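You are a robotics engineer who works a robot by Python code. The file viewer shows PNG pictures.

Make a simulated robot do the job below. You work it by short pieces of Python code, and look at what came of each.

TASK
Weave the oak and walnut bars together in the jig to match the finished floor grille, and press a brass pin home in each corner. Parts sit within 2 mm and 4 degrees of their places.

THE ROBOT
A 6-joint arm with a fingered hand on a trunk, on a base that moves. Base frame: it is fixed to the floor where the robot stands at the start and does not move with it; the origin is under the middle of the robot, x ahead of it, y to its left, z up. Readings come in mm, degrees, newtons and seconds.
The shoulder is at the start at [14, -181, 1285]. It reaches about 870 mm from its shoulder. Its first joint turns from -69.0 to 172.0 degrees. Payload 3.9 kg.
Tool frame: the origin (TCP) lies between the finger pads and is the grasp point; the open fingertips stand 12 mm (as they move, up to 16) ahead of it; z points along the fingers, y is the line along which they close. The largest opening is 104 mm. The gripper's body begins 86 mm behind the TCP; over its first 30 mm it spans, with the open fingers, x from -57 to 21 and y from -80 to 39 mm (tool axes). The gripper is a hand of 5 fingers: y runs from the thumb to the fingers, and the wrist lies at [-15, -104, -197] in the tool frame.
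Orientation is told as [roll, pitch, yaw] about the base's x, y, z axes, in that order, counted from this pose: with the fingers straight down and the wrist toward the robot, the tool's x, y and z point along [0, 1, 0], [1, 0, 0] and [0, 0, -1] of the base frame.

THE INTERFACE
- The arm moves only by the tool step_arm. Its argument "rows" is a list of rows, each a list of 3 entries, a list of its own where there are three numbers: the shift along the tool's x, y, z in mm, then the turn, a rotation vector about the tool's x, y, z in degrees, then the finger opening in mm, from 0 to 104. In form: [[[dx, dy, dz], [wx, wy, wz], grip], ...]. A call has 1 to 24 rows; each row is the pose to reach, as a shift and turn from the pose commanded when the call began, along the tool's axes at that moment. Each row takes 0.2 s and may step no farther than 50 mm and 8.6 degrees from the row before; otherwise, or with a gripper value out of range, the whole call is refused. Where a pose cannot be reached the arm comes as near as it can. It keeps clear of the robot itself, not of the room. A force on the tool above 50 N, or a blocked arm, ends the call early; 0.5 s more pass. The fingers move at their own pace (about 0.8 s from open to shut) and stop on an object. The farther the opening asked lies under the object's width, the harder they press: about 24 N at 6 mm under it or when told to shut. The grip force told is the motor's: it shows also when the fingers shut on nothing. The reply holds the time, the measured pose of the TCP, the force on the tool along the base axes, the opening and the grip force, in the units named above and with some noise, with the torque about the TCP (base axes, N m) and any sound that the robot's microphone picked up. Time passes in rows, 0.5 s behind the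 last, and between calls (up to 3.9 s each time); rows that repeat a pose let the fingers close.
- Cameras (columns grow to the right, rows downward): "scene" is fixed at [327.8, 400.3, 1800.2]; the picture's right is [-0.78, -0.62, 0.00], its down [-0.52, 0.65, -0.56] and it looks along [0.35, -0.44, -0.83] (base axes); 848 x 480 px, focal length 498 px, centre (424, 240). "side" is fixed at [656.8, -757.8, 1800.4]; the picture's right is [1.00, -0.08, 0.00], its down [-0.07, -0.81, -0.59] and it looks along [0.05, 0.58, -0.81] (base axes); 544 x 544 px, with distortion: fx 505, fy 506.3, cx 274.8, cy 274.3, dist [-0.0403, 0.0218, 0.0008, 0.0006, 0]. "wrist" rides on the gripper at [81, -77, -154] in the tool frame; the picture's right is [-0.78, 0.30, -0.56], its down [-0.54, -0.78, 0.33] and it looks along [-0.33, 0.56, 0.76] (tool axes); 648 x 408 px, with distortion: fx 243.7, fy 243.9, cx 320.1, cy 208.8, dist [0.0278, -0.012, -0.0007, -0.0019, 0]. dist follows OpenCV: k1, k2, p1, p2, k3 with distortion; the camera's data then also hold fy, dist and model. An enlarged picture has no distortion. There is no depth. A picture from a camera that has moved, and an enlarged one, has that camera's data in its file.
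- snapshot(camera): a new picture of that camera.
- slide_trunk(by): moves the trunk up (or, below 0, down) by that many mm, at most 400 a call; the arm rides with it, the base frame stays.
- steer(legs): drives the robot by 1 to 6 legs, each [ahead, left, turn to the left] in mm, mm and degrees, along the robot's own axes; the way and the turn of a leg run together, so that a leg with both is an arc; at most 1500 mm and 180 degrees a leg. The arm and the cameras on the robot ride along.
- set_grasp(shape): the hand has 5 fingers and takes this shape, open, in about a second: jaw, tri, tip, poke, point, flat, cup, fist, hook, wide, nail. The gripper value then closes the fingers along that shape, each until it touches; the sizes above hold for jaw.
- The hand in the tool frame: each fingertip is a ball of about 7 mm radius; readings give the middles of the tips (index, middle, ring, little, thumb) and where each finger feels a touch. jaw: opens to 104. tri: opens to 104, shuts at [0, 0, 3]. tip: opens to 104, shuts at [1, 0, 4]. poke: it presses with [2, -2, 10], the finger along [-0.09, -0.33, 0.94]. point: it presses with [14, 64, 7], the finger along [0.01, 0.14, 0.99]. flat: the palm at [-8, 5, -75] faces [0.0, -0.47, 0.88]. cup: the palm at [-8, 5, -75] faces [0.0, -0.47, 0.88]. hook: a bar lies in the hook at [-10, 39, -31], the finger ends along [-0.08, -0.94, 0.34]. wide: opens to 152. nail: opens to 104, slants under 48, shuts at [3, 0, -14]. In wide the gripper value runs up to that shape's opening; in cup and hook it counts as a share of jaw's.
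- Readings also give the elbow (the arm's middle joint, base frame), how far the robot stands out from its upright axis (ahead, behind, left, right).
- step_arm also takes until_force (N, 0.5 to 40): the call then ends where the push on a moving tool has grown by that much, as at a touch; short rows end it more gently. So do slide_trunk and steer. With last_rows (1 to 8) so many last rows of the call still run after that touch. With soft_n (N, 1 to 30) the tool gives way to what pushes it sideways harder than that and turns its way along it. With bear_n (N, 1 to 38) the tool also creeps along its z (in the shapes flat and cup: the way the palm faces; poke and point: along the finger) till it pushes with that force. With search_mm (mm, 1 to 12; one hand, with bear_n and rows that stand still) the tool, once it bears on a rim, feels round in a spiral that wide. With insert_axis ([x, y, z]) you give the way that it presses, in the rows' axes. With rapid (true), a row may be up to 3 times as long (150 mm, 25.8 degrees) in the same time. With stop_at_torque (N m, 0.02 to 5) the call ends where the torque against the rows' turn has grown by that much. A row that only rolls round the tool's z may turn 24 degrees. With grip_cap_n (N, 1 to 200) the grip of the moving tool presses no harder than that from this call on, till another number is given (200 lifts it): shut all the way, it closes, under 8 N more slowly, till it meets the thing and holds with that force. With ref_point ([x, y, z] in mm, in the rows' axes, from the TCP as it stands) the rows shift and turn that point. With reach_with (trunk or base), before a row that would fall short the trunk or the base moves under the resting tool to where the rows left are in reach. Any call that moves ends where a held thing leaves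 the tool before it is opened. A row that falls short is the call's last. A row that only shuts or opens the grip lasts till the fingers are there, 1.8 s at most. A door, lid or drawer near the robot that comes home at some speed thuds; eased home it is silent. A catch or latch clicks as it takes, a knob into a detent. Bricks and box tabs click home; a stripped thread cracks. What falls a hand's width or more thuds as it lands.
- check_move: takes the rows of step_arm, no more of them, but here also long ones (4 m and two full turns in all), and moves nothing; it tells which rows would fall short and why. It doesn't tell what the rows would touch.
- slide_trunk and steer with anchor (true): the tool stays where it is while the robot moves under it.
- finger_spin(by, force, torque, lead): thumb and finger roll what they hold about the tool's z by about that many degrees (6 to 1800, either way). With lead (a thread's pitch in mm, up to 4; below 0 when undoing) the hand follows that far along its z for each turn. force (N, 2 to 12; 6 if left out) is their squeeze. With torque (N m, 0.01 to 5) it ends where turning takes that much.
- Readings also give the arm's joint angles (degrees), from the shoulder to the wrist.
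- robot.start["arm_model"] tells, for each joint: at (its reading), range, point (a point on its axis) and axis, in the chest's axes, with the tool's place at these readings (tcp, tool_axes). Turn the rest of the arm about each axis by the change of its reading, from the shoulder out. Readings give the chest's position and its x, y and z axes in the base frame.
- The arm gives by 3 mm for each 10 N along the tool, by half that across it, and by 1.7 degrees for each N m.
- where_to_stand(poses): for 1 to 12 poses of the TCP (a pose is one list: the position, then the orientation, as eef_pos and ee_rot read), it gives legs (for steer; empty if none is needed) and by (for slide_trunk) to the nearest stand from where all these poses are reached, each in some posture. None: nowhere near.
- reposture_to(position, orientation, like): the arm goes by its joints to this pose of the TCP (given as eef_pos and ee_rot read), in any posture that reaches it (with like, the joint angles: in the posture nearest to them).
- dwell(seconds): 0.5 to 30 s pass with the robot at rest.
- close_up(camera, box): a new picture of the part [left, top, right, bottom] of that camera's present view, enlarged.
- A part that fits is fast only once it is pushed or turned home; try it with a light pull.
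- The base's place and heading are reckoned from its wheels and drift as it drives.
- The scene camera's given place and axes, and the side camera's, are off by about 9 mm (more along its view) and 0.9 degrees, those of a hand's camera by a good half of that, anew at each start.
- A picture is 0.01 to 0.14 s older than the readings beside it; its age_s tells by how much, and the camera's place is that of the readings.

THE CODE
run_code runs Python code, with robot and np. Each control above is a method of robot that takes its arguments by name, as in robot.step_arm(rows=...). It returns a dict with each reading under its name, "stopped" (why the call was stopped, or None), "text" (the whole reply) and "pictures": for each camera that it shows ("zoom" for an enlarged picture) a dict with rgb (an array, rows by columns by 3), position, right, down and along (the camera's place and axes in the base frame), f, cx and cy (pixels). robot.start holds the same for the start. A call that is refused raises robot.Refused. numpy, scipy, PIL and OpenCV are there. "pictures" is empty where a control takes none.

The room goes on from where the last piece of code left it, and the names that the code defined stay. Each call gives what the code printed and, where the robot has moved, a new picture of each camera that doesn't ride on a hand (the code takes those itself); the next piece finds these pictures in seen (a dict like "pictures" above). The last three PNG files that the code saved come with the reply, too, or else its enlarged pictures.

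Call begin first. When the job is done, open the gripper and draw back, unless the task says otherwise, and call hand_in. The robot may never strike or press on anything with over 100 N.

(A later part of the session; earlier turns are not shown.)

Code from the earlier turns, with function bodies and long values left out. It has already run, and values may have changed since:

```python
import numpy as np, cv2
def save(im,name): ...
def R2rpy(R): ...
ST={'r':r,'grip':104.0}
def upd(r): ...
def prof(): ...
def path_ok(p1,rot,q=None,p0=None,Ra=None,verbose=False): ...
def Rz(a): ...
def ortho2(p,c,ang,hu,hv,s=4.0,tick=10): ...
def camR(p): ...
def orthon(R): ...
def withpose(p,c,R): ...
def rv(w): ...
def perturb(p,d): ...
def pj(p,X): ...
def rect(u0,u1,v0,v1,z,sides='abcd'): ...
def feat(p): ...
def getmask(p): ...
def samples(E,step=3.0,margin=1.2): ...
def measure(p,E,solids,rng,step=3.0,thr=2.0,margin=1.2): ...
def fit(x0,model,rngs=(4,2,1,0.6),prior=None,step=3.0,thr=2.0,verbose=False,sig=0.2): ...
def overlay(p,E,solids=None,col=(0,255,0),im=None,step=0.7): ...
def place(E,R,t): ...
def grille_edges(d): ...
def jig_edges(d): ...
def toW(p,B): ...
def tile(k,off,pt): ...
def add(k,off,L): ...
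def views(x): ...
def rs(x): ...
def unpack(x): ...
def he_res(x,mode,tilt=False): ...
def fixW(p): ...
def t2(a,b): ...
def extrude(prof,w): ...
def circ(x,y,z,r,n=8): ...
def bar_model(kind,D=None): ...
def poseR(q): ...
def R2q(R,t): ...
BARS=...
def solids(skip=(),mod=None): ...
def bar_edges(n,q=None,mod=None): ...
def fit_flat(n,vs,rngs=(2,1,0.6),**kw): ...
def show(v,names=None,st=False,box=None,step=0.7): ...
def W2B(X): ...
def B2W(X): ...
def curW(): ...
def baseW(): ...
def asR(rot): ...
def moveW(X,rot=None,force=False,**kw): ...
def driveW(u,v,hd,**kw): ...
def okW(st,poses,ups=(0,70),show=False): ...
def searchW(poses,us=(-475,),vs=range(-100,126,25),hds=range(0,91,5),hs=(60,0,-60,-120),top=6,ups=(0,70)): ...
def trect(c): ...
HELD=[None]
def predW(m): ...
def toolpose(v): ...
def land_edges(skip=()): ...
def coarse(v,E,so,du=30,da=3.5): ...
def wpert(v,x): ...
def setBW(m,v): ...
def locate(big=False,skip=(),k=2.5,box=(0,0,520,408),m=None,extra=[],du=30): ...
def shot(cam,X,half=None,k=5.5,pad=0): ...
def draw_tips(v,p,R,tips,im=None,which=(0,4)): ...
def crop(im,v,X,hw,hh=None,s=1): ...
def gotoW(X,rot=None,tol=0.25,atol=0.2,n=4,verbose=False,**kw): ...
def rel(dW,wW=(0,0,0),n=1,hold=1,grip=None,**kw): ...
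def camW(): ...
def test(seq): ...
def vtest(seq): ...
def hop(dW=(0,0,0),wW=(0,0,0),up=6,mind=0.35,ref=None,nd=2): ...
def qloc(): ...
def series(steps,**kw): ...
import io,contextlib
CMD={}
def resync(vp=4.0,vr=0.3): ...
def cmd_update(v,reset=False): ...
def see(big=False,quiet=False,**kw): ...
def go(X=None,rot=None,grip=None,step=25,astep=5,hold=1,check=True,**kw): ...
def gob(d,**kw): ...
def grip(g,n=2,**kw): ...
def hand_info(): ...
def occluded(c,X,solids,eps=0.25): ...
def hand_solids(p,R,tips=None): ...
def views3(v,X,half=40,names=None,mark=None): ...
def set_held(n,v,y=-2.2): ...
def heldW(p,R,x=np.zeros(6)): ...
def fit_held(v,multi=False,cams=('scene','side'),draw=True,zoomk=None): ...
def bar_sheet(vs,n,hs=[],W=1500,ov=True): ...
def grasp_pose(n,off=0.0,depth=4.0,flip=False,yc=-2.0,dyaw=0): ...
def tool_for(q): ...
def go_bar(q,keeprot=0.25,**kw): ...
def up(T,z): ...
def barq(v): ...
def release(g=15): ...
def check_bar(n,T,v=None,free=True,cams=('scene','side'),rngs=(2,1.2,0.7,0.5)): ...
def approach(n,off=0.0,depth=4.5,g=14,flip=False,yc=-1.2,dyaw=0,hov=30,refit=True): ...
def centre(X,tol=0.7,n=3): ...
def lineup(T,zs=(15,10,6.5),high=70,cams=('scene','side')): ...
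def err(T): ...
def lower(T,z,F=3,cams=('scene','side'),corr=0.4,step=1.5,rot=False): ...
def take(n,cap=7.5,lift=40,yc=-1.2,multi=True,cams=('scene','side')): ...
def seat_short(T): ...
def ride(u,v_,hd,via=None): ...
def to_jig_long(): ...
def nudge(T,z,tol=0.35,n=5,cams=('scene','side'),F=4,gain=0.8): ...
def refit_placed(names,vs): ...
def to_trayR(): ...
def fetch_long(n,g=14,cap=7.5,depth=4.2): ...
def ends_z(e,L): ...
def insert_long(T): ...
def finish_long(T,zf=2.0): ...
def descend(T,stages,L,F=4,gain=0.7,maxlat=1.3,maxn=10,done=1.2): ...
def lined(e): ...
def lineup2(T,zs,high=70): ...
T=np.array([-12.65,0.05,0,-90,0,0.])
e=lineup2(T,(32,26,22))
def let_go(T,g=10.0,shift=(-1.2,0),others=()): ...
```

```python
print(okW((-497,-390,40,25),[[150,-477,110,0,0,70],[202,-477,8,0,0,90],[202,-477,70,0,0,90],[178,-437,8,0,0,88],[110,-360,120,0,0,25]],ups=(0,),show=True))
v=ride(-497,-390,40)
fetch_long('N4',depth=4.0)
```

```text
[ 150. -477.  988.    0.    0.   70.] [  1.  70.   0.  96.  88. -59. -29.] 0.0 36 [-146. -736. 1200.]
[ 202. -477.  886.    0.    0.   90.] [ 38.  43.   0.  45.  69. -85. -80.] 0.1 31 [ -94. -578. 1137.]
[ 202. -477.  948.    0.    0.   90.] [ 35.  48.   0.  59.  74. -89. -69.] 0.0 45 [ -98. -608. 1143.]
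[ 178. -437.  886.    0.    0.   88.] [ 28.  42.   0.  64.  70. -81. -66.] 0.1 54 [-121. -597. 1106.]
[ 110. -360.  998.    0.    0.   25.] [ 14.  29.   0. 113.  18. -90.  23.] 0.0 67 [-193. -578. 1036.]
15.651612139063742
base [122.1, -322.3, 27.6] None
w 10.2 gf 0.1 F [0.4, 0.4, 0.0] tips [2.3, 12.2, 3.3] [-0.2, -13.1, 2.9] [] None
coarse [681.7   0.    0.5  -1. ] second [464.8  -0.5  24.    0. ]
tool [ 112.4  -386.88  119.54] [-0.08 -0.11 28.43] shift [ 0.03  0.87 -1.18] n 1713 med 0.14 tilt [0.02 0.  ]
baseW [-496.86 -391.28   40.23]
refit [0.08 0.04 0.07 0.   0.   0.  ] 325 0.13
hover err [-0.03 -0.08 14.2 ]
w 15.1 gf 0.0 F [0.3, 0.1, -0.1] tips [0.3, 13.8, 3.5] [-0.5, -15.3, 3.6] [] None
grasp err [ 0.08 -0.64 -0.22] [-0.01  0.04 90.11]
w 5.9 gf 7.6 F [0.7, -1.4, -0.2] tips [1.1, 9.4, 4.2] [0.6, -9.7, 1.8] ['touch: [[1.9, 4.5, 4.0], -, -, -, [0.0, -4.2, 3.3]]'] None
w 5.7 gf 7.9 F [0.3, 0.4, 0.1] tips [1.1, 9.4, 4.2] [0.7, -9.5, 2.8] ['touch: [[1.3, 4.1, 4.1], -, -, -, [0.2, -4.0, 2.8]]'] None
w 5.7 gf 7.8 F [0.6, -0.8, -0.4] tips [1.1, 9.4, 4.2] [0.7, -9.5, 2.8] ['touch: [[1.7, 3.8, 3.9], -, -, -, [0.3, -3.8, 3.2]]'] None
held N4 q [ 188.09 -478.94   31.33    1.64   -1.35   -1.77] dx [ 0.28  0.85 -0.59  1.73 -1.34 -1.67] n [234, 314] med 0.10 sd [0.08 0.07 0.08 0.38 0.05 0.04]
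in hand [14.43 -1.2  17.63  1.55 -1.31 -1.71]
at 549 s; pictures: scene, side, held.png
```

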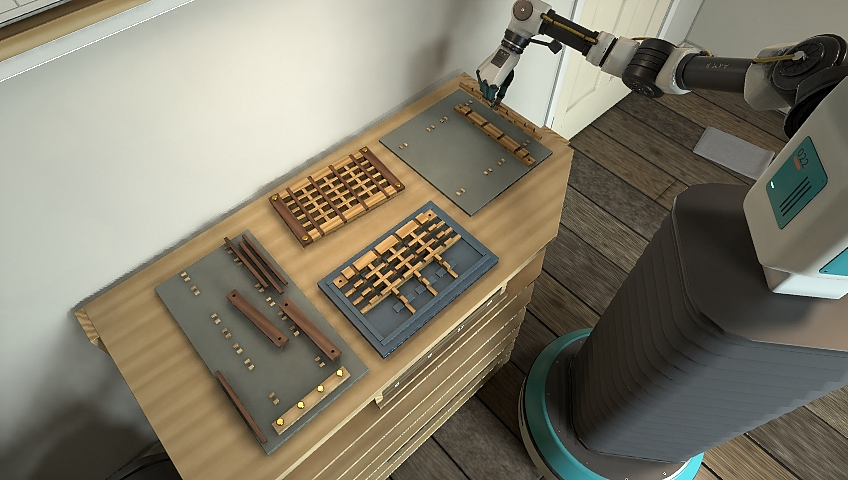

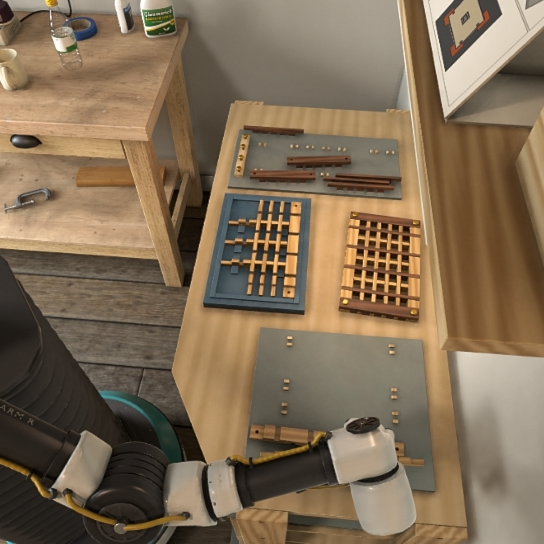

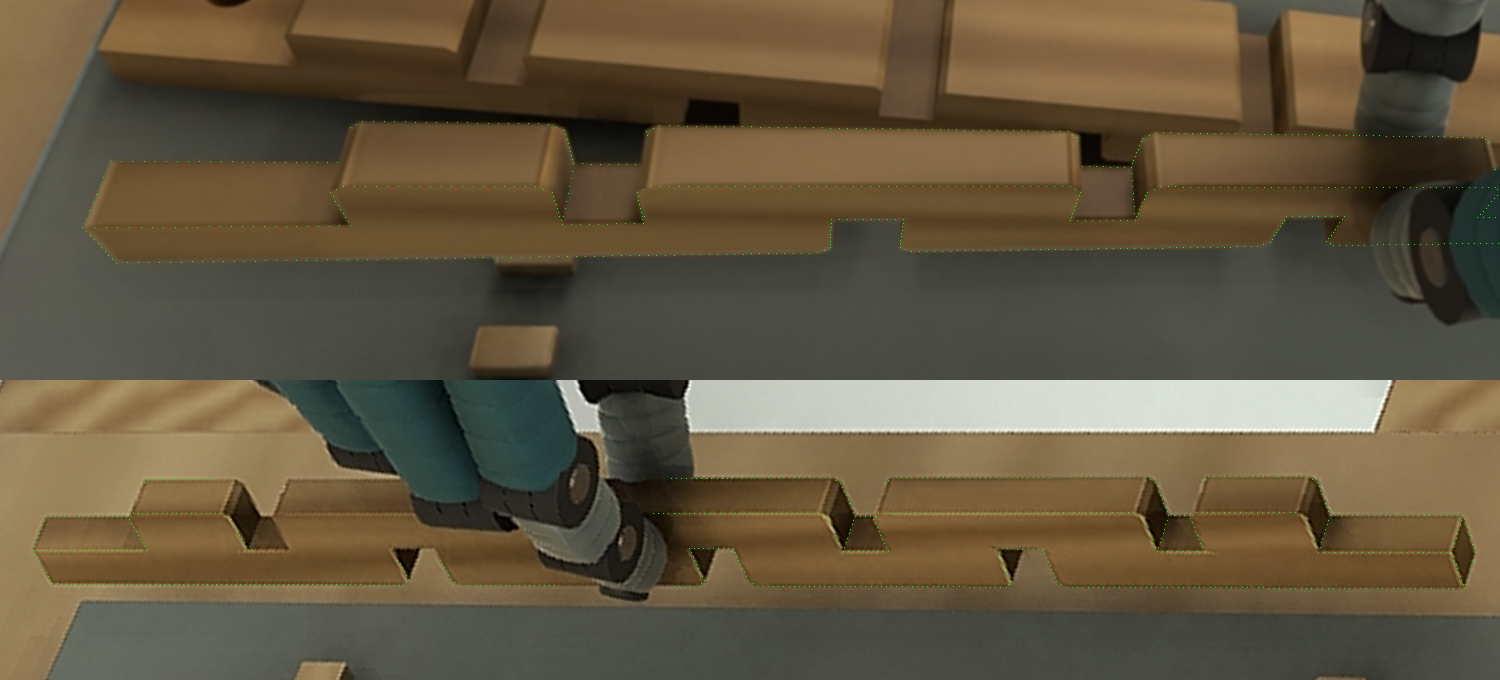

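```python
print(okW((-610,-130,49,25),[[-39,-14,18,0,0,0],[-73,-14,18,0,0,0]],ups=(0,100),show=True))
def to_jig_long2():
    go([160,CMD['p'][1],110],[0,0,75]);go([115,-385,120],[0,0,25]);return ride(-610,-130,49)
v=to_jig_long2()
T=np.array([-38.45,0.0,0,-90,0,0.]);e=lineup2(T,(32,26,22))
if lined(e) and descend(T,[13,10.5,6.3,3,-0.3],140,gain=0.45): let_go(T,others=['O1','O2','O3','L1','N1','N2','N3'])
```

```text
[-39. -14. 896.   0.   0.   0.] [  9.  10.   0. 101. -17. -85.  47.] 0.0 96 [-370. -214.  993.]
[-39. -14. 996.   0.   0.   0.] [  17.   12.    0.  111.  -15. -102.   41.] 0.0 80 [-333. -190. 1009.]
[-73. -14. 896.   0.   0.   0.] [  6.   5.   0. 106. -22. -86.  46.] 0.0 93 [-401. -211.  985.]
[-73. -14. 996.   0.   0.   0.] [  15.    7.    0.  116.  -21. -103.   39.] 0.1 77 [-364. -180.  999.]
11.38073166594424
base [70.3, -45.9, 36.2] None
w 5.5 gf 7.5 F [-1.4, 0.4, -0.5] tips [1.1, 9.4, 4.2] [0.6, -8.8, 3.4] ['touch: [[0.1, 4.2, 4.2], -, -, -, [0.5, -4.2, 3.0]]'] None
coarse [687.1  -0.5   5.5  -3.5] second [426.7  -0.5 -20.   -4. ]
tool [ -2.66 -34.73 119.65] [ 0.03 -0.15 33.76] shift [-4.79  4.25 -1.02] n 3337 med 0.11 tilt [-0.    0.06]
baseW [-610.39 -133.03   49.16]
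lined up [-0.03  0.04 22.01 -0.08  0.11 -0.06]
aim 13 err [ 0.84  0.44 13.02 -0.16  0.12  0.15] F [0.0, -0.3, 0.8] None
aim 10.5 err [ 0.67  0.02 11.33 -0.02  0.36 -2.61] F [0.1, -0.4, -0.3] None
aim 6.3 err [-0.87 -0.3   5.15  0.3   0.55 -1.63] F [0.6, 0.5, 0.4] None
aim 3 err [-0.56 -0.07  2.95  0.42 -0.46 -1.53] F [-0.9, 0.1, -1.1] None
aim -0.3 err [-0.2   0.28  0.57  0.07 -0.05 -1.49] F [-0.3, -0.3, -0.3] None
w 8.1 gf 0.1 F [-0.1, 0.2, -0.5] tips [0.7, 11.0, 3.9] [0.1, -12.4, 3.2] [] None
bar N4 [-39.11  -0.27   0.27 -89.93  -0.1    0.2 ] n [214, 162, 166] med 0.12
O1 [-0.02 -0.    0.16 -0.02  0.    0.  ]
O2 [ -0.06 -59.91   0.14   0.08   0.     0.  ]
O3 [-0.03 59.97  0.19 -0.02  0.    0.  ]
L1 [ 73.53  -0.13   0.37 -90.02   0.     0.  ]
N1 [ 39.09   0.11   0.29 -89.99   0.     0.  ]
N2 [ 13.1    0.04   0.28 -90.     0.     0.  ]
N3 [-12.83  -0.07   0.26 -90.01   0.     0.  ]
at 578 s; pictures: scene, side, held.png
```

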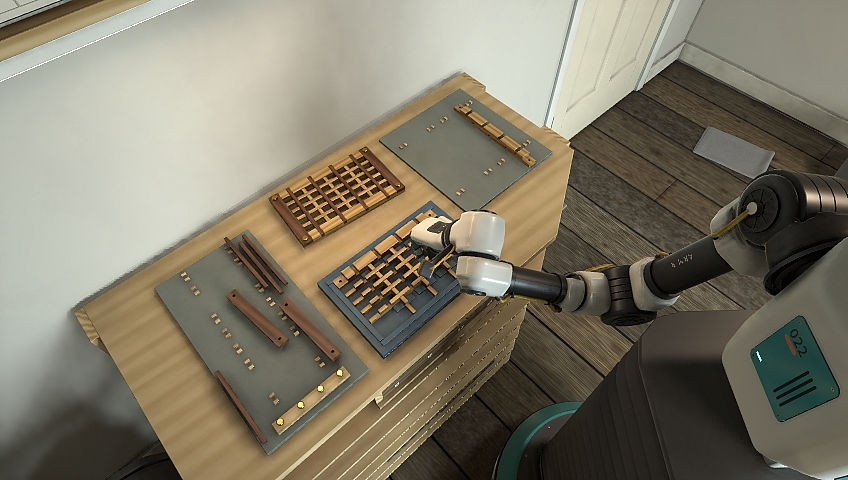

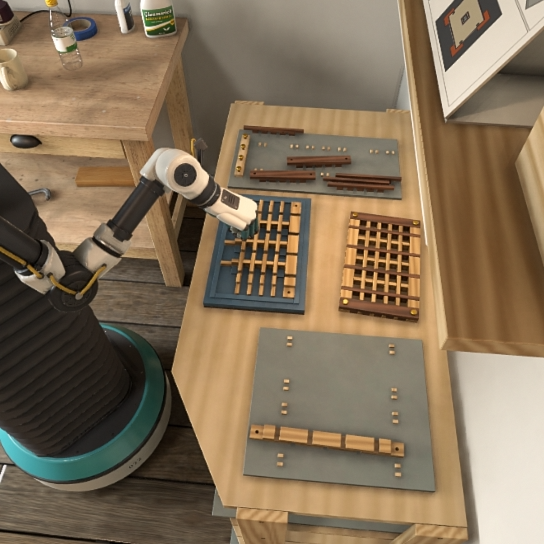

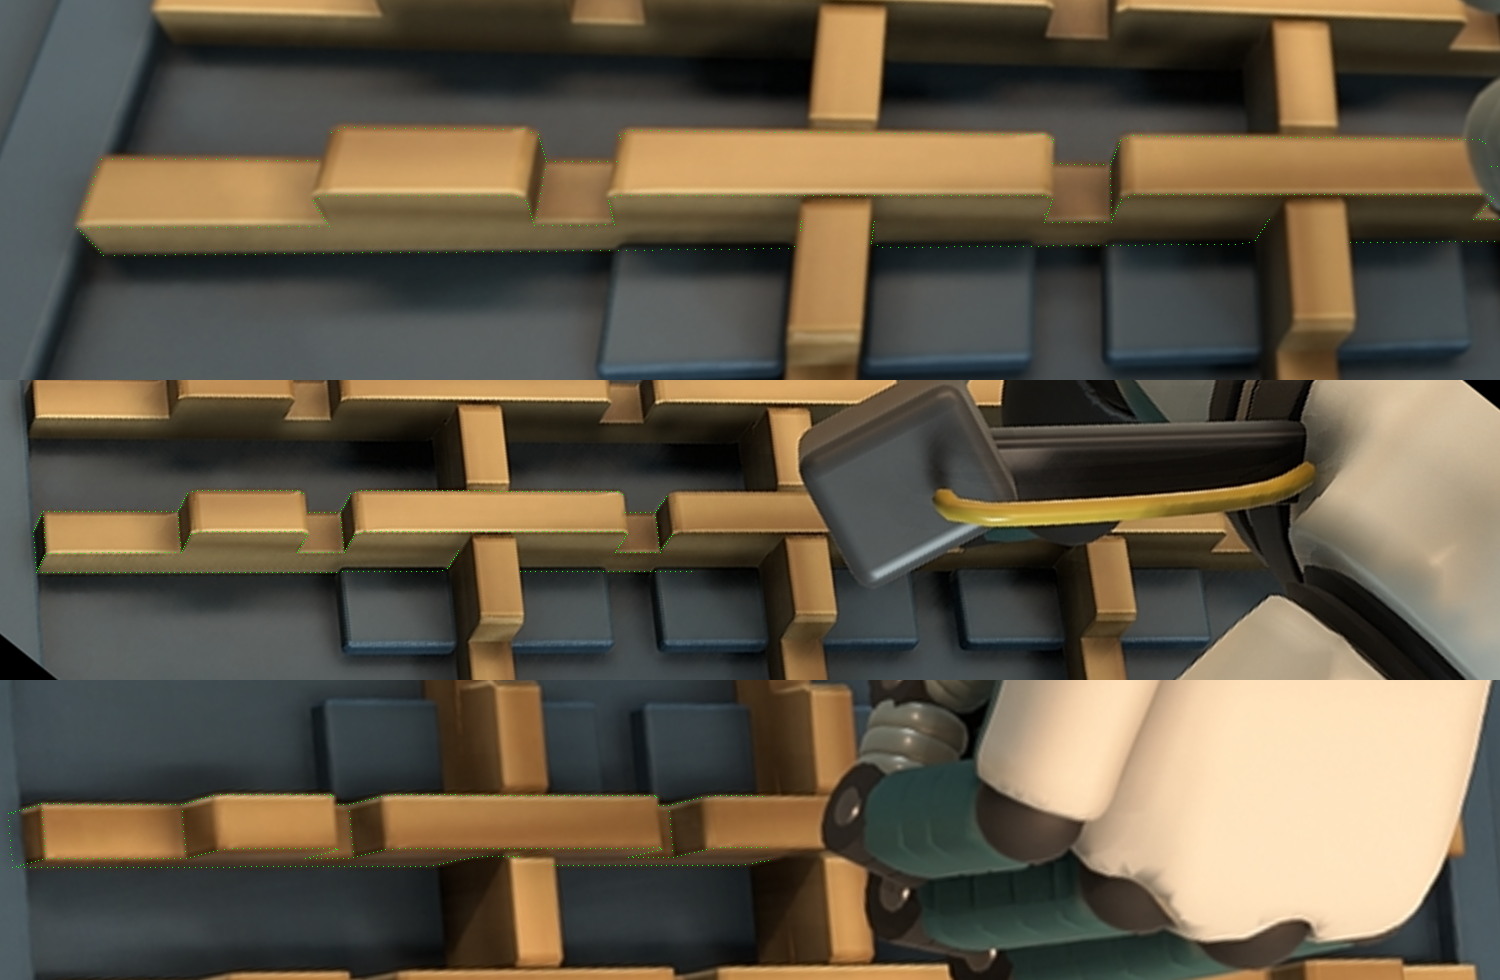

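```python
gob((0,0,120-CMD['p'][2]));go([0,-30,120],[0,0,40]);v=ride(-500,-385,40)
X,R=grasp_pose('L2',14,4.2);go([150,X[1],110],[0,0,70],grip=31)
approach('L2',off=14,g=31,depth=4.2);centre(ST['X'])
r=grip(0,n=2,grip_cap_n=7.5);take('L2',cap=14,cams=('scene',))
v=to_jig_long2()
T=np.array([-73.0,0.0,0,-90,0,0.]);e=lineup2(T,(32,26,22))
if lined(e): print(descend(T,[13,10.5,6.2],140,gain=0.45,done=7.6))
```

```text
base [123.3, -318.5, 26.6] None
w 10.4 gf 0.2 F [0.4, 0.3, -0.6] tips [0.7, 11.0, 3.9] [0.1, -12.4, 3.2] [] None
coarse [726.1   0.    0.5   2. ] second [506.6  -0.5  24.    2. ]
tool [ 119.63 -382.05  120.57] [ 0.19  0.1  30.72] shift [-0.1  -1.92 -1.36] n 1718 med 0.15 tilt [-0.01 -0.  ]
baseW [-497.24 -389.01   39.52]
refit [-0.15  0.04  0.13 -0.03  0.    0.  ] 360 0.04
hover err [-0.25  0.65 15.04]
w 31.0 gf 0.0 F [0.5, -0.3, 0.3] tips [-0.5, 22.2, 4.0] [0.2, -23.0, 2.3] [] None
grasp err [-0.23  0.19  0.61] [-0.02  0.04 87.78]
w 19.7 gf 14.0 F [-0.2, 0.0, 0.3] tips [0.5, 16.3, 3.6] [-0.5, -17.2, 3.4] ['touch: [[0.3, 12.3, 4.2], -, -, -, [0.4, -12.2, 2.9]]'] None
w 19.6 gf 14.6 F [0.1, 0.4, 1.0] tips [0.5, 16.3, 3.6] [-0.5, -17.2, 3.4] ['touch: [[-0.7, 11.4, 3.8], -, -, -, [-0.1, -12.0, 3.3]]'] None
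w 19.6 gf 13.7 F [0.7, -0.4, -0.8] tips [0.5, 16.3, 3.6] [-0.5, -17.2, 3.4] ['touch: [[-0.1, 12.5, 4.5], -, -, -, [-1.2, -11.5, 3.0]]'] None
held L2 q [ 165.56 -437.65   28.47   -0.93   -2.16    0.02] dx [-0.44  0.5  -0.41 -0.06 -2.14 -1.27] n [266, 365] med 0.04 sd [0.06 0.05 0.07 0.25 0.04 0.03]
in hand [13.16 -0.98 18.59  1.29 -2.12  0.07]
base [72.2, -44.3, 36.3] None
w 18.9 gf 13.8 F [-0.3, 0.0, 0.2] tips [0.5, 16.3, 3.6] [0.2, -17.4, 3.5] ['touch: [[0.5, 12.2, 3.5], -, -, -, [0.4, -12.0, 2.5]]'] None
coarse [708.9  -0.2  -1.5  -5. ] second [396.8  -0.5 -28.   -4. ]
tool [ -4.26 -27.76 119.8 ] [ 0.3  -0.03 34.5 ] shift [1.26 4.62 0.93] n 3267 med 0.11 tilt [ 0.07 -0.11]
baseW [-605.95 -129.95   49.3 ]
lined up [ 0.36 -0.45 22.5  -0.08  0.06  0.05]
aim 13 err [-0.35  1.05 12.97 -0.08 -0.01 -0.02] F [0.3, 0.6, -0.5] None
aim 10.5 err [-0.57  0.83 10.63 -0.08  0.03 -0.05] F [0.4, -0.2, -1.1] None
aim 6.2 err [-0.34 -0.4   6.21  0.   -0.    0.07] F [0.4, 0.8, 0.4] None
True
at 623 s; pictures: scene, side, held.png
```

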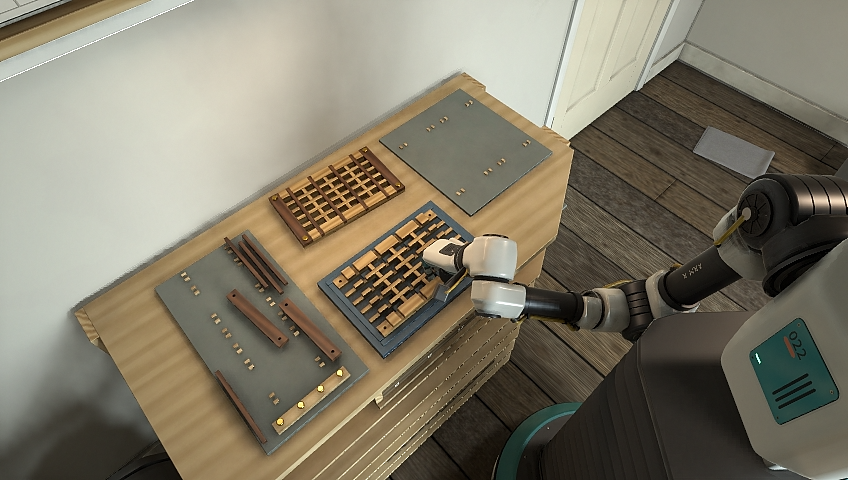

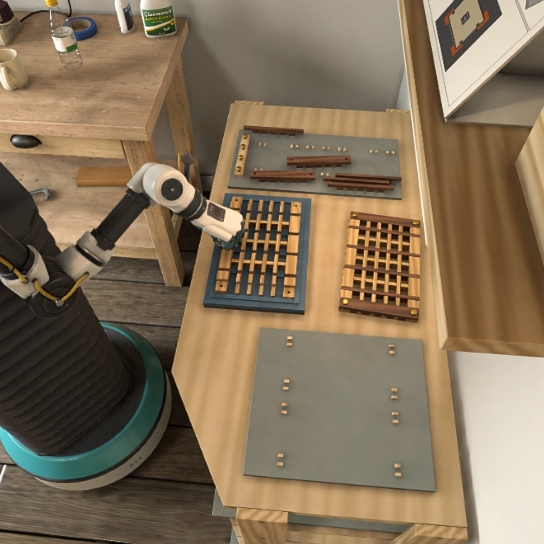

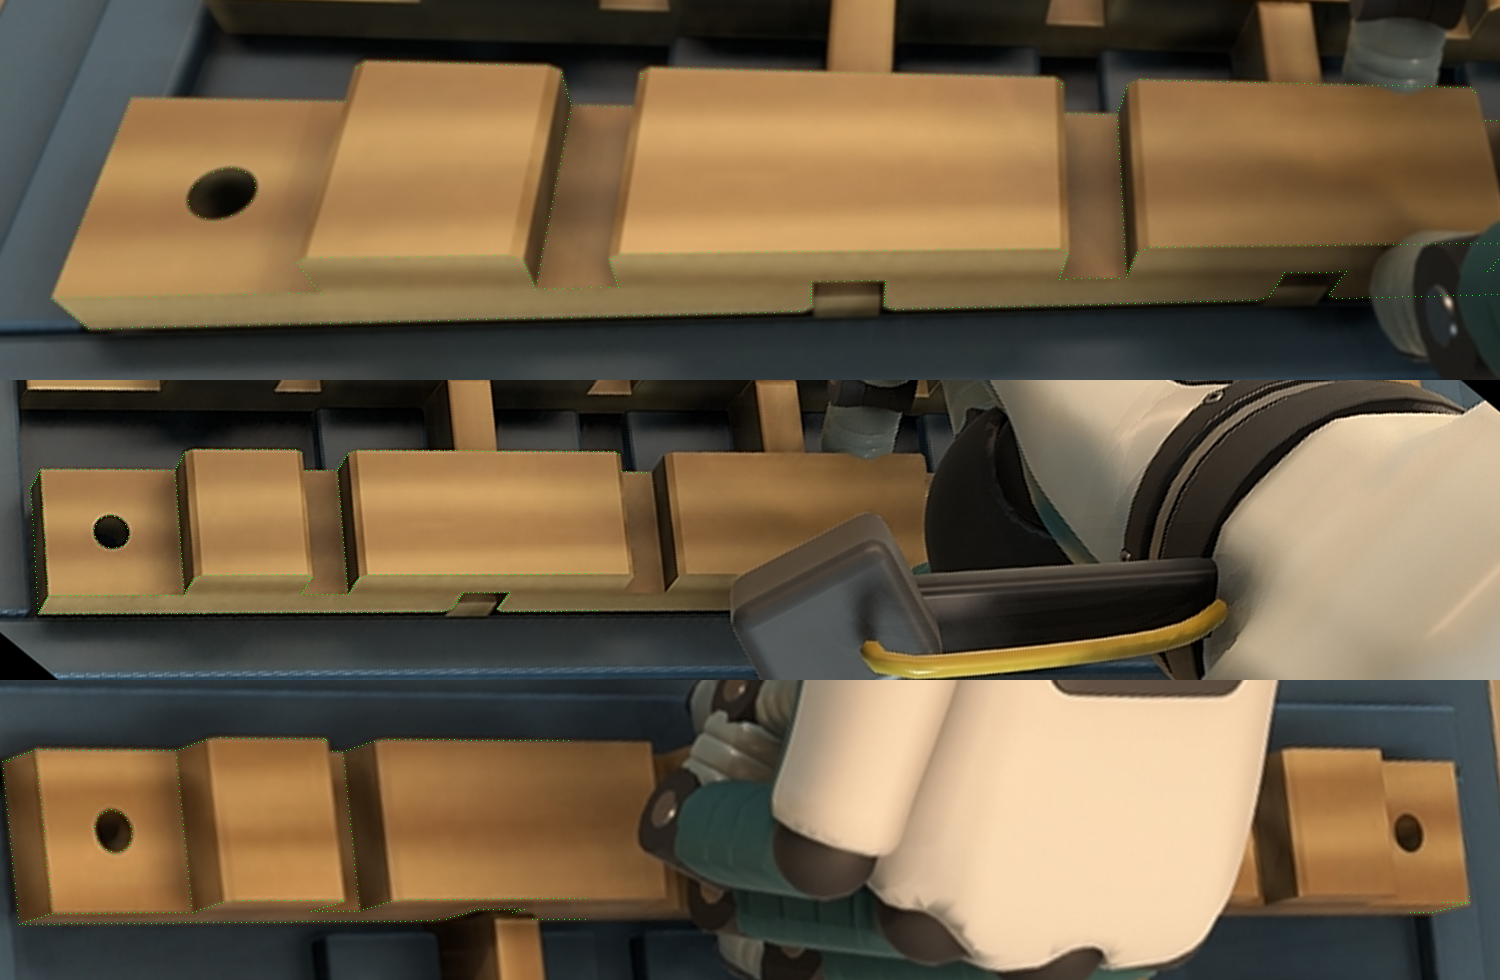

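```python
T[0]=-72.6
r=gob((0.9,0.3,-0.3),until_force=4);v=see(quiet=True);fit_held(v,draw=False)
if descend(T,[2.5,-0.3],140,gain=0.45,maxn=5): let_go(T,g=26,others=['O1','O2','O3','L1','N1','N2','N3','N4'])
```

```text
held L2 q [-72.6    0.29   5.28 -89.45  -0.18   0.66] dx [-0.32 -0.12  0.24 -0.56 -0.18 -0.61] n [261, 189, 162] med 0.06 sd [0.06 0.05 0.12 0.25 0.07 0.03]
aim 2.5 err [ 0.66 -0.25  2.29  0.01 -0.74  0.89] F [-1.9, 0.5, -0.4] None
aim -0.3 err [0.61 0.09 0.36 0.01 0.04 0.61] F [-1.5, 0.3, -0.9] None
w 25.3 gf 0.1 F [0.2, -0.3, 0.6] tips [1.2, 19.1, 3.7] [0.9, -21.4, 2.8] [] None
bar L2 [-72.     0.36   0.28 -90.01  -0.03   0.33] n [281, 214, 202] med 0.05
O1 [ 0.14  0.16  0.19 -0.07  0.    0.  ]
O2 [  0.13 -59.82   0.12  -0.14   0.     0.  ]
O3 [-0.06 60.06  0.18 -0.09  0.    0.  ]
L1 [ 73.54  -0.15   0.22 -90.04   0.     0.  ]
N1 [ 39.2    0.15   0.27 -89.98   0.     0.  ]
N2 [ 13.24   0.06   0.16 -89.99   0.     0.  ]
N3 [-12.73  -0.07   0.17 -89.99   0.     0.  ]
N4 [-38.53  -0.09   0.22 -90.01   0.     0.  ]
at 632 s; pictures: scene, side, held.png
```

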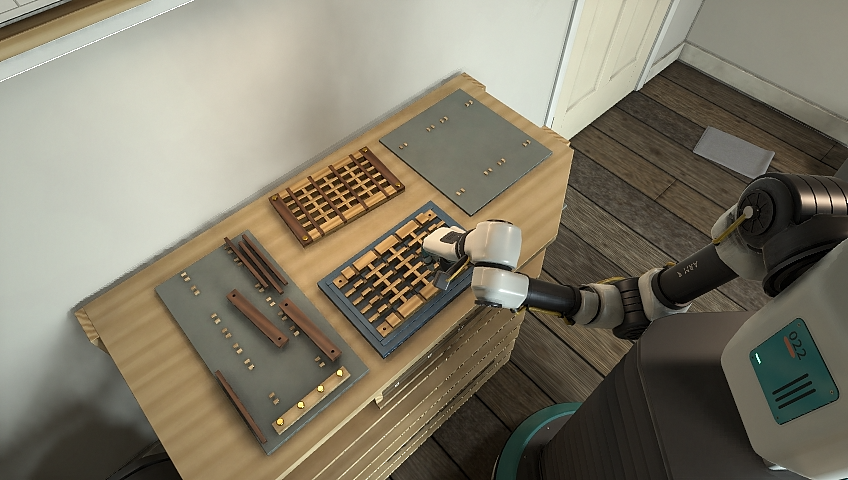

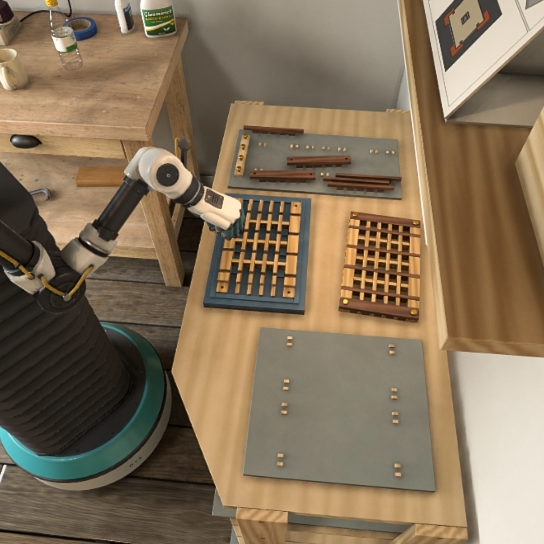

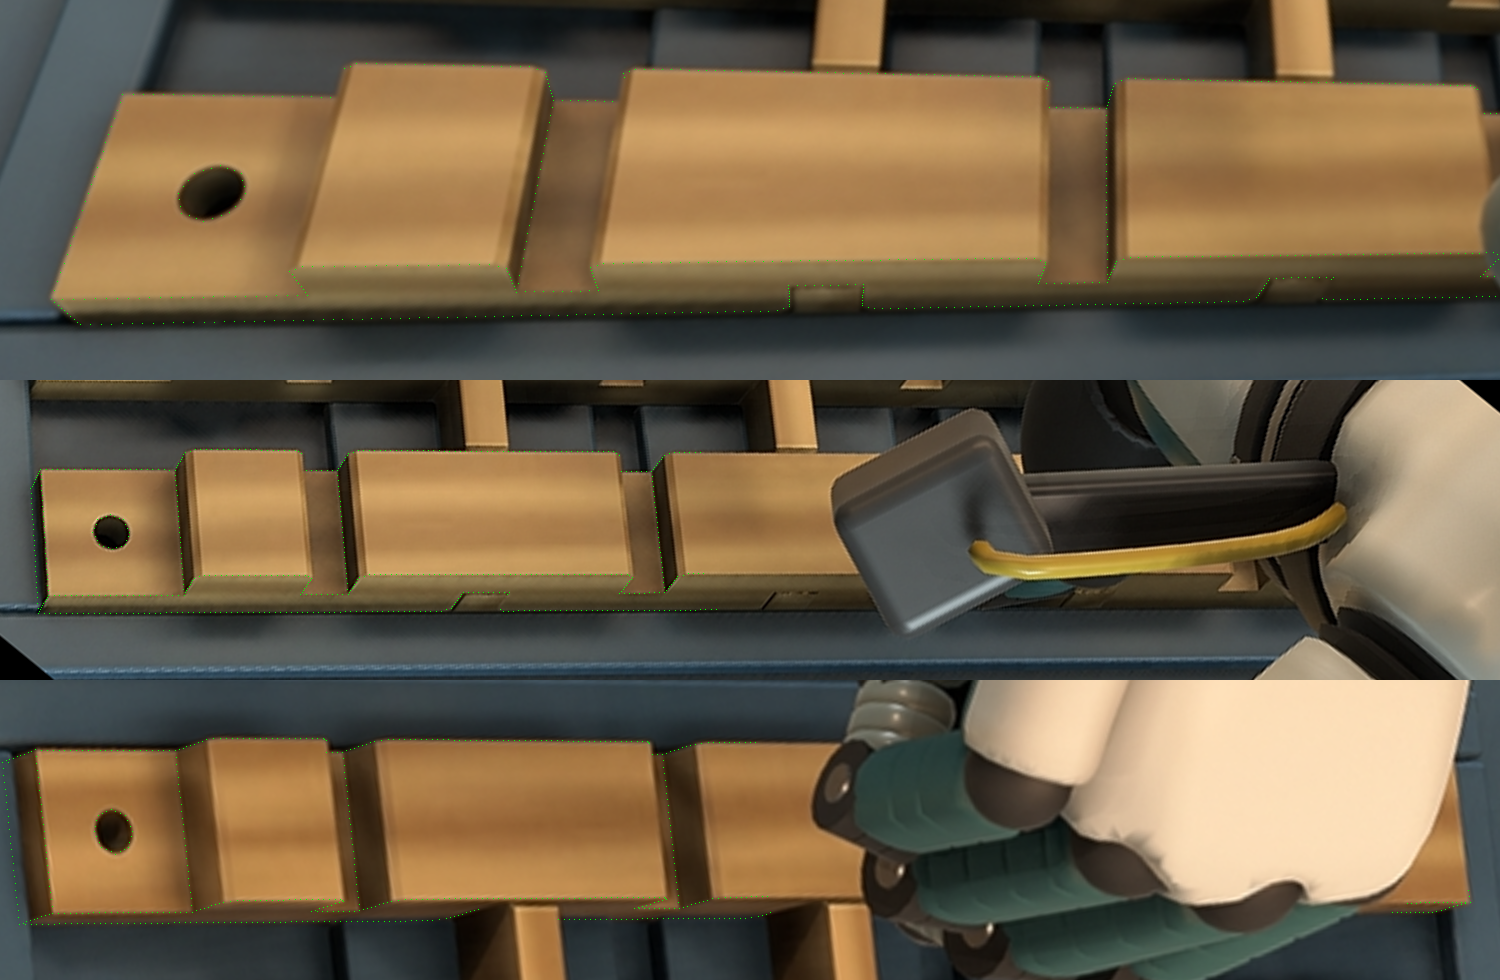

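```python
q=BARS['L2'][1];q[4:]=0;q[2]=0.15
X,R=grasp_pose('L2',14,3.5,yc=-0.6);print(X,R2rpy(R))
go(X+[0,0,16],R,grip=27);v=see(quiet=True);go(X+[0,0,9]);v=see(quiet=True);r=go(X,step=2,until_force=3);hand_info();v=see(quiet=True);print(toolpose(v)[0]-X)
r=grip(0,n=2,grip_cap_n=7.5);hand_info();set_held('L2',v,-0.6);v=see(quiet=True);fit_held(v)
for i in range(4):
    e=BARS['L2'][1][0]+72.8
    if abs(e)<0.3: break
    r=gob((-e*0.9,-0.2*(i==0),0),until_force=4);v=see(quiet=True);fit_held(v);hand_info()
```

```text
[-71.4  -14.04  18.75] [ 0.    0.   -0.01]
w 25.1 gf 0.1 F [-0.9, 0.0, 0.0] tips [0.2, 20.4, 4.0] [0.9, -21.4, 2.8] ['touch: [[0.2, 28.9, 1.3], -, -, -, -]'] None
[0.11 0.64 1.63]
w 16.7 gf 7.2 F [0.0, 0.9, 0.3] tips [-1.0, 16.2, 4.2] [-0.3, -18.1, 3.3] ['touch: [[0.9, 11.3, 3.8], -, -, -, [0.7, -12.7, 3.4]]'] None
held L2 q [-72.21   0.49   0.34 -90.     0.01  -0.3 ] dx [-0.06 -0.4  -0.87  0.24  0.02  0.  ] n [276, 177, 165] med 0.08 sd [0.06 0.06 0.13 0.29 0.07 0.03]
held L2 q [-72.27   0.31   0.15 -89.94   0.05  -0.12] dx [ 0.13  0.29 -0.1  -0.14  0.03 -0.05] n [274, 179, 166] med 0.10 sd [0.06 0.05 0.13 0.29 0.07 0.03]
w 16.8 gf 7.6 F [0.6, 0.0, 0.0] tips [-1.0, 16.2, 4.2] [-0.3, -18.1, 3.3] ['touch: [[0.1, 12.2, 3.8], -, -, -, [0.0, -12.2, 2.9]]'] None
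held L2 q [-72.87   0.23   0.19 -89.9   -0.02   0.7 ] dx [-0.1   0.27 -0.15 -0.8  -0.06 -0.03] n [271, 178, 169] med 0.08 sd [0.06 0.06 0.13 0.28 0.07 0.03]
w 16.7 gf 7.0 F [1.4, -0.1, 0.8] tips [-1.0, 16.2, 4.2] [-0.3, -18.1, 3.3] ['touch: [[0.0, 12.6, 3.8], -, -, -, [-0.2, -12.8, 3.7]]'] None
at 641 s; pictures: scene, side, held.png
```

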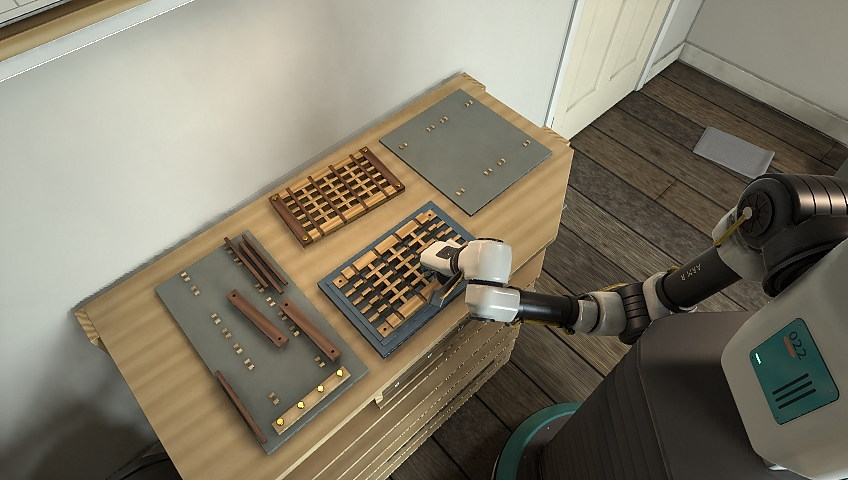

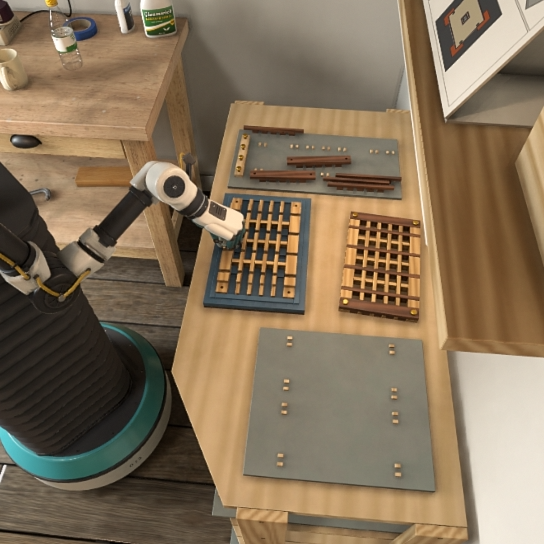

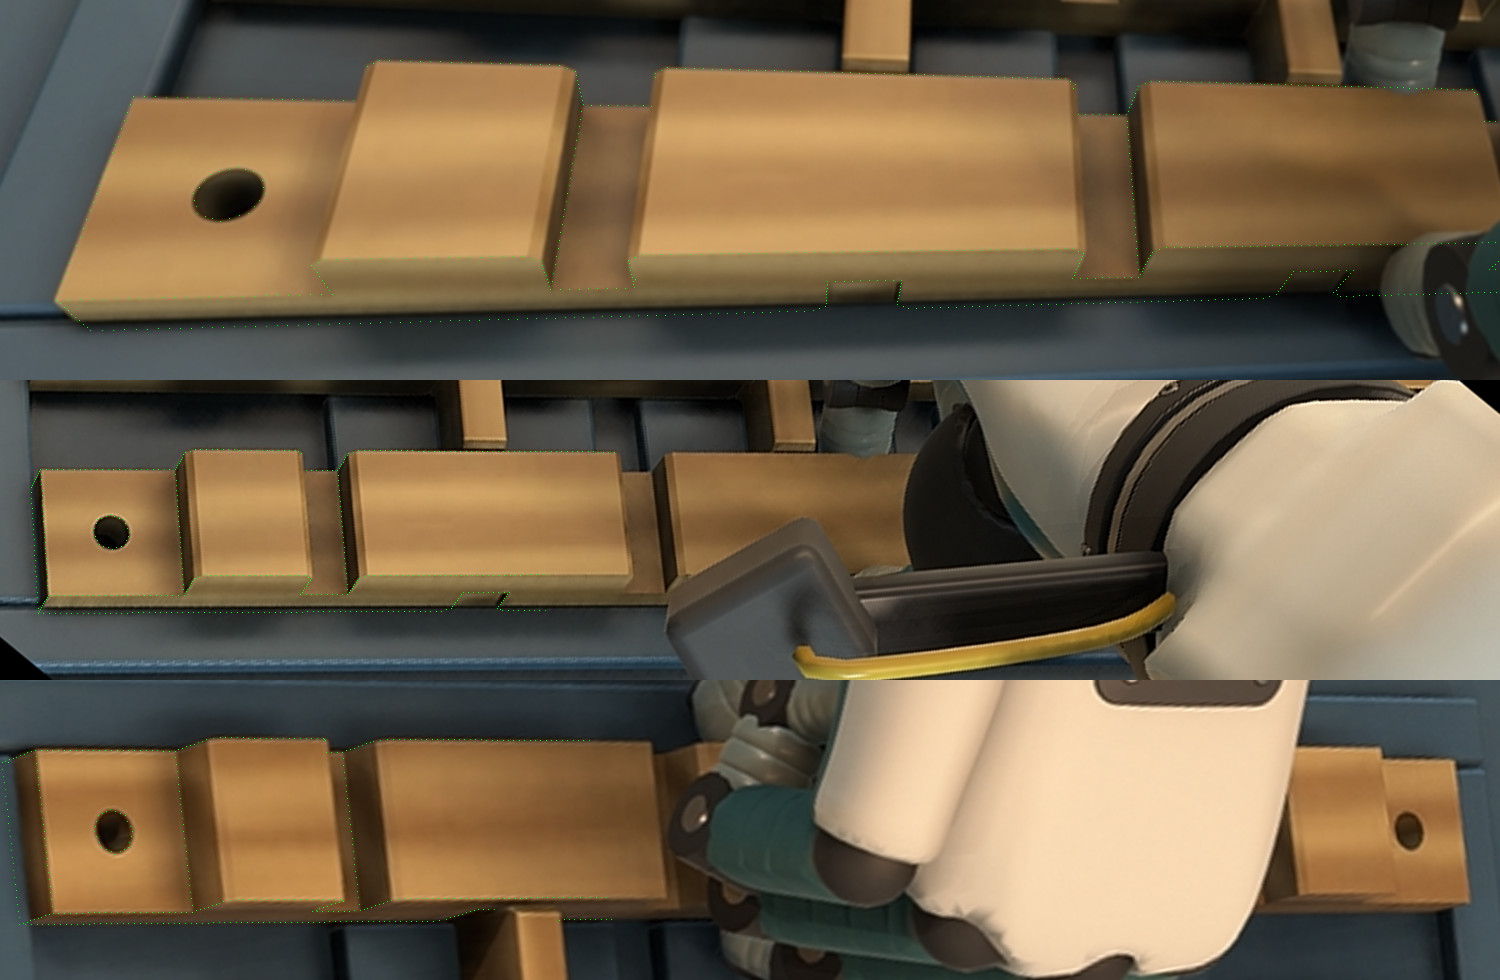

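```python
T=np.array([-73.0,0.0,0,-90,0,0.]);let_go(T,g=25.5,shift=(-0.6,0),others=[])
gob((0,0,50));go([10,-30,110],[0,0,30]);v=see()
vs=[v,shot('scene',np.array([[a,b,10] for a in(-90,90) for b in(-145,145)]))]
refit_placed(['O1','O2','O3','L1','N1','N2','N3','N4','L2'],[v])
print(searchW([[32,237,8,0,0,94],[124,302,8,0,0,97]],vs=(25,75,100),hds=range(30,71,5),hs=(25,)))
print(searchW([[0,128,18,0,0,90]],us=(-485,-520,-560),vs=(50,100),hds=range(10,61,5),hs=(25,)))
print(searchW([[0,-128,18,0,0,90]],us=(-485,-520,-560),vs=(50,100),hds=range(0,41,5),hs=(25,)))
save(show(v,st=True),'m1')
```

```text
w 26.3 gf 0.0 F [0.6, -0.2, -0.3] tips [0.2, 19.3, 3.7] [-0.3, -21.5, 3.0] [] None
bar L2 [-73.23   0.29   0.27 -89.96   0.01   0.26] n [225, 146, 217] med 0.04
tool [ 10.82 -30.12 110.38] [-0.01 -0.16 29.95] shift [-0.29 -0.38 -0.36] n 4190 med 0.14 tilt [-0.11 -0.02]
O1 [ 0.24 -0.02  0.21 -0.01  0.    0.  ]
O2 [  0.48 -59.89   0.15  -0.05   0.     0.  ]
O3 [-0.14 60.05  0.2   0.05  0.    0.  ]
L1 [ 73.53  -0.06   0.23 -90.08   0.     0.  ]
N1 [ 39.2    0.18   0.15 -90.01   0.     0.  ]
N2 [ 13.23   0.09   0.07 -90.01   0.     0.  ]
N3 [-12.76   0.05   0.06 -90.03   0.     0.  ]
N4 [-38.22   0.03   0.16 -90.04   0.     0.  ]
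L2 [-73.28   0.29   0.39 -89.98   0.     0.  ]
[(27.7, -475, 25, 60, 25), (26.8, -475, 75, 55, 25), (24.7, -475, 100, 50, 25), (21.3, -475, 75, 50, 25), (21.3, -475, 25, 55, 25), (20.4, -475, 100, 55, 25)]
[(30.1, -560, 100, 40, 25), (29.7, -560, 50, 45, 25), (26.8, -520, 100, 40, 25), (26.7, -520, 50, 45, 25), (24.4, -560, 50, 40, 25), (23.1, -560, 100, 35, 25)]
[(27.6, -560, 50, 25, 25), (27.5, -520, 100, 20, 25), (26.4, -485, 50, 20, 25), (25.2, -560, 100, 25, 25), (23.9, -485, 100, 15, 25), (23.9, -520, 50, 20, 25)]
at 650 s; pictures: scene, side, held.png, m1.png
```

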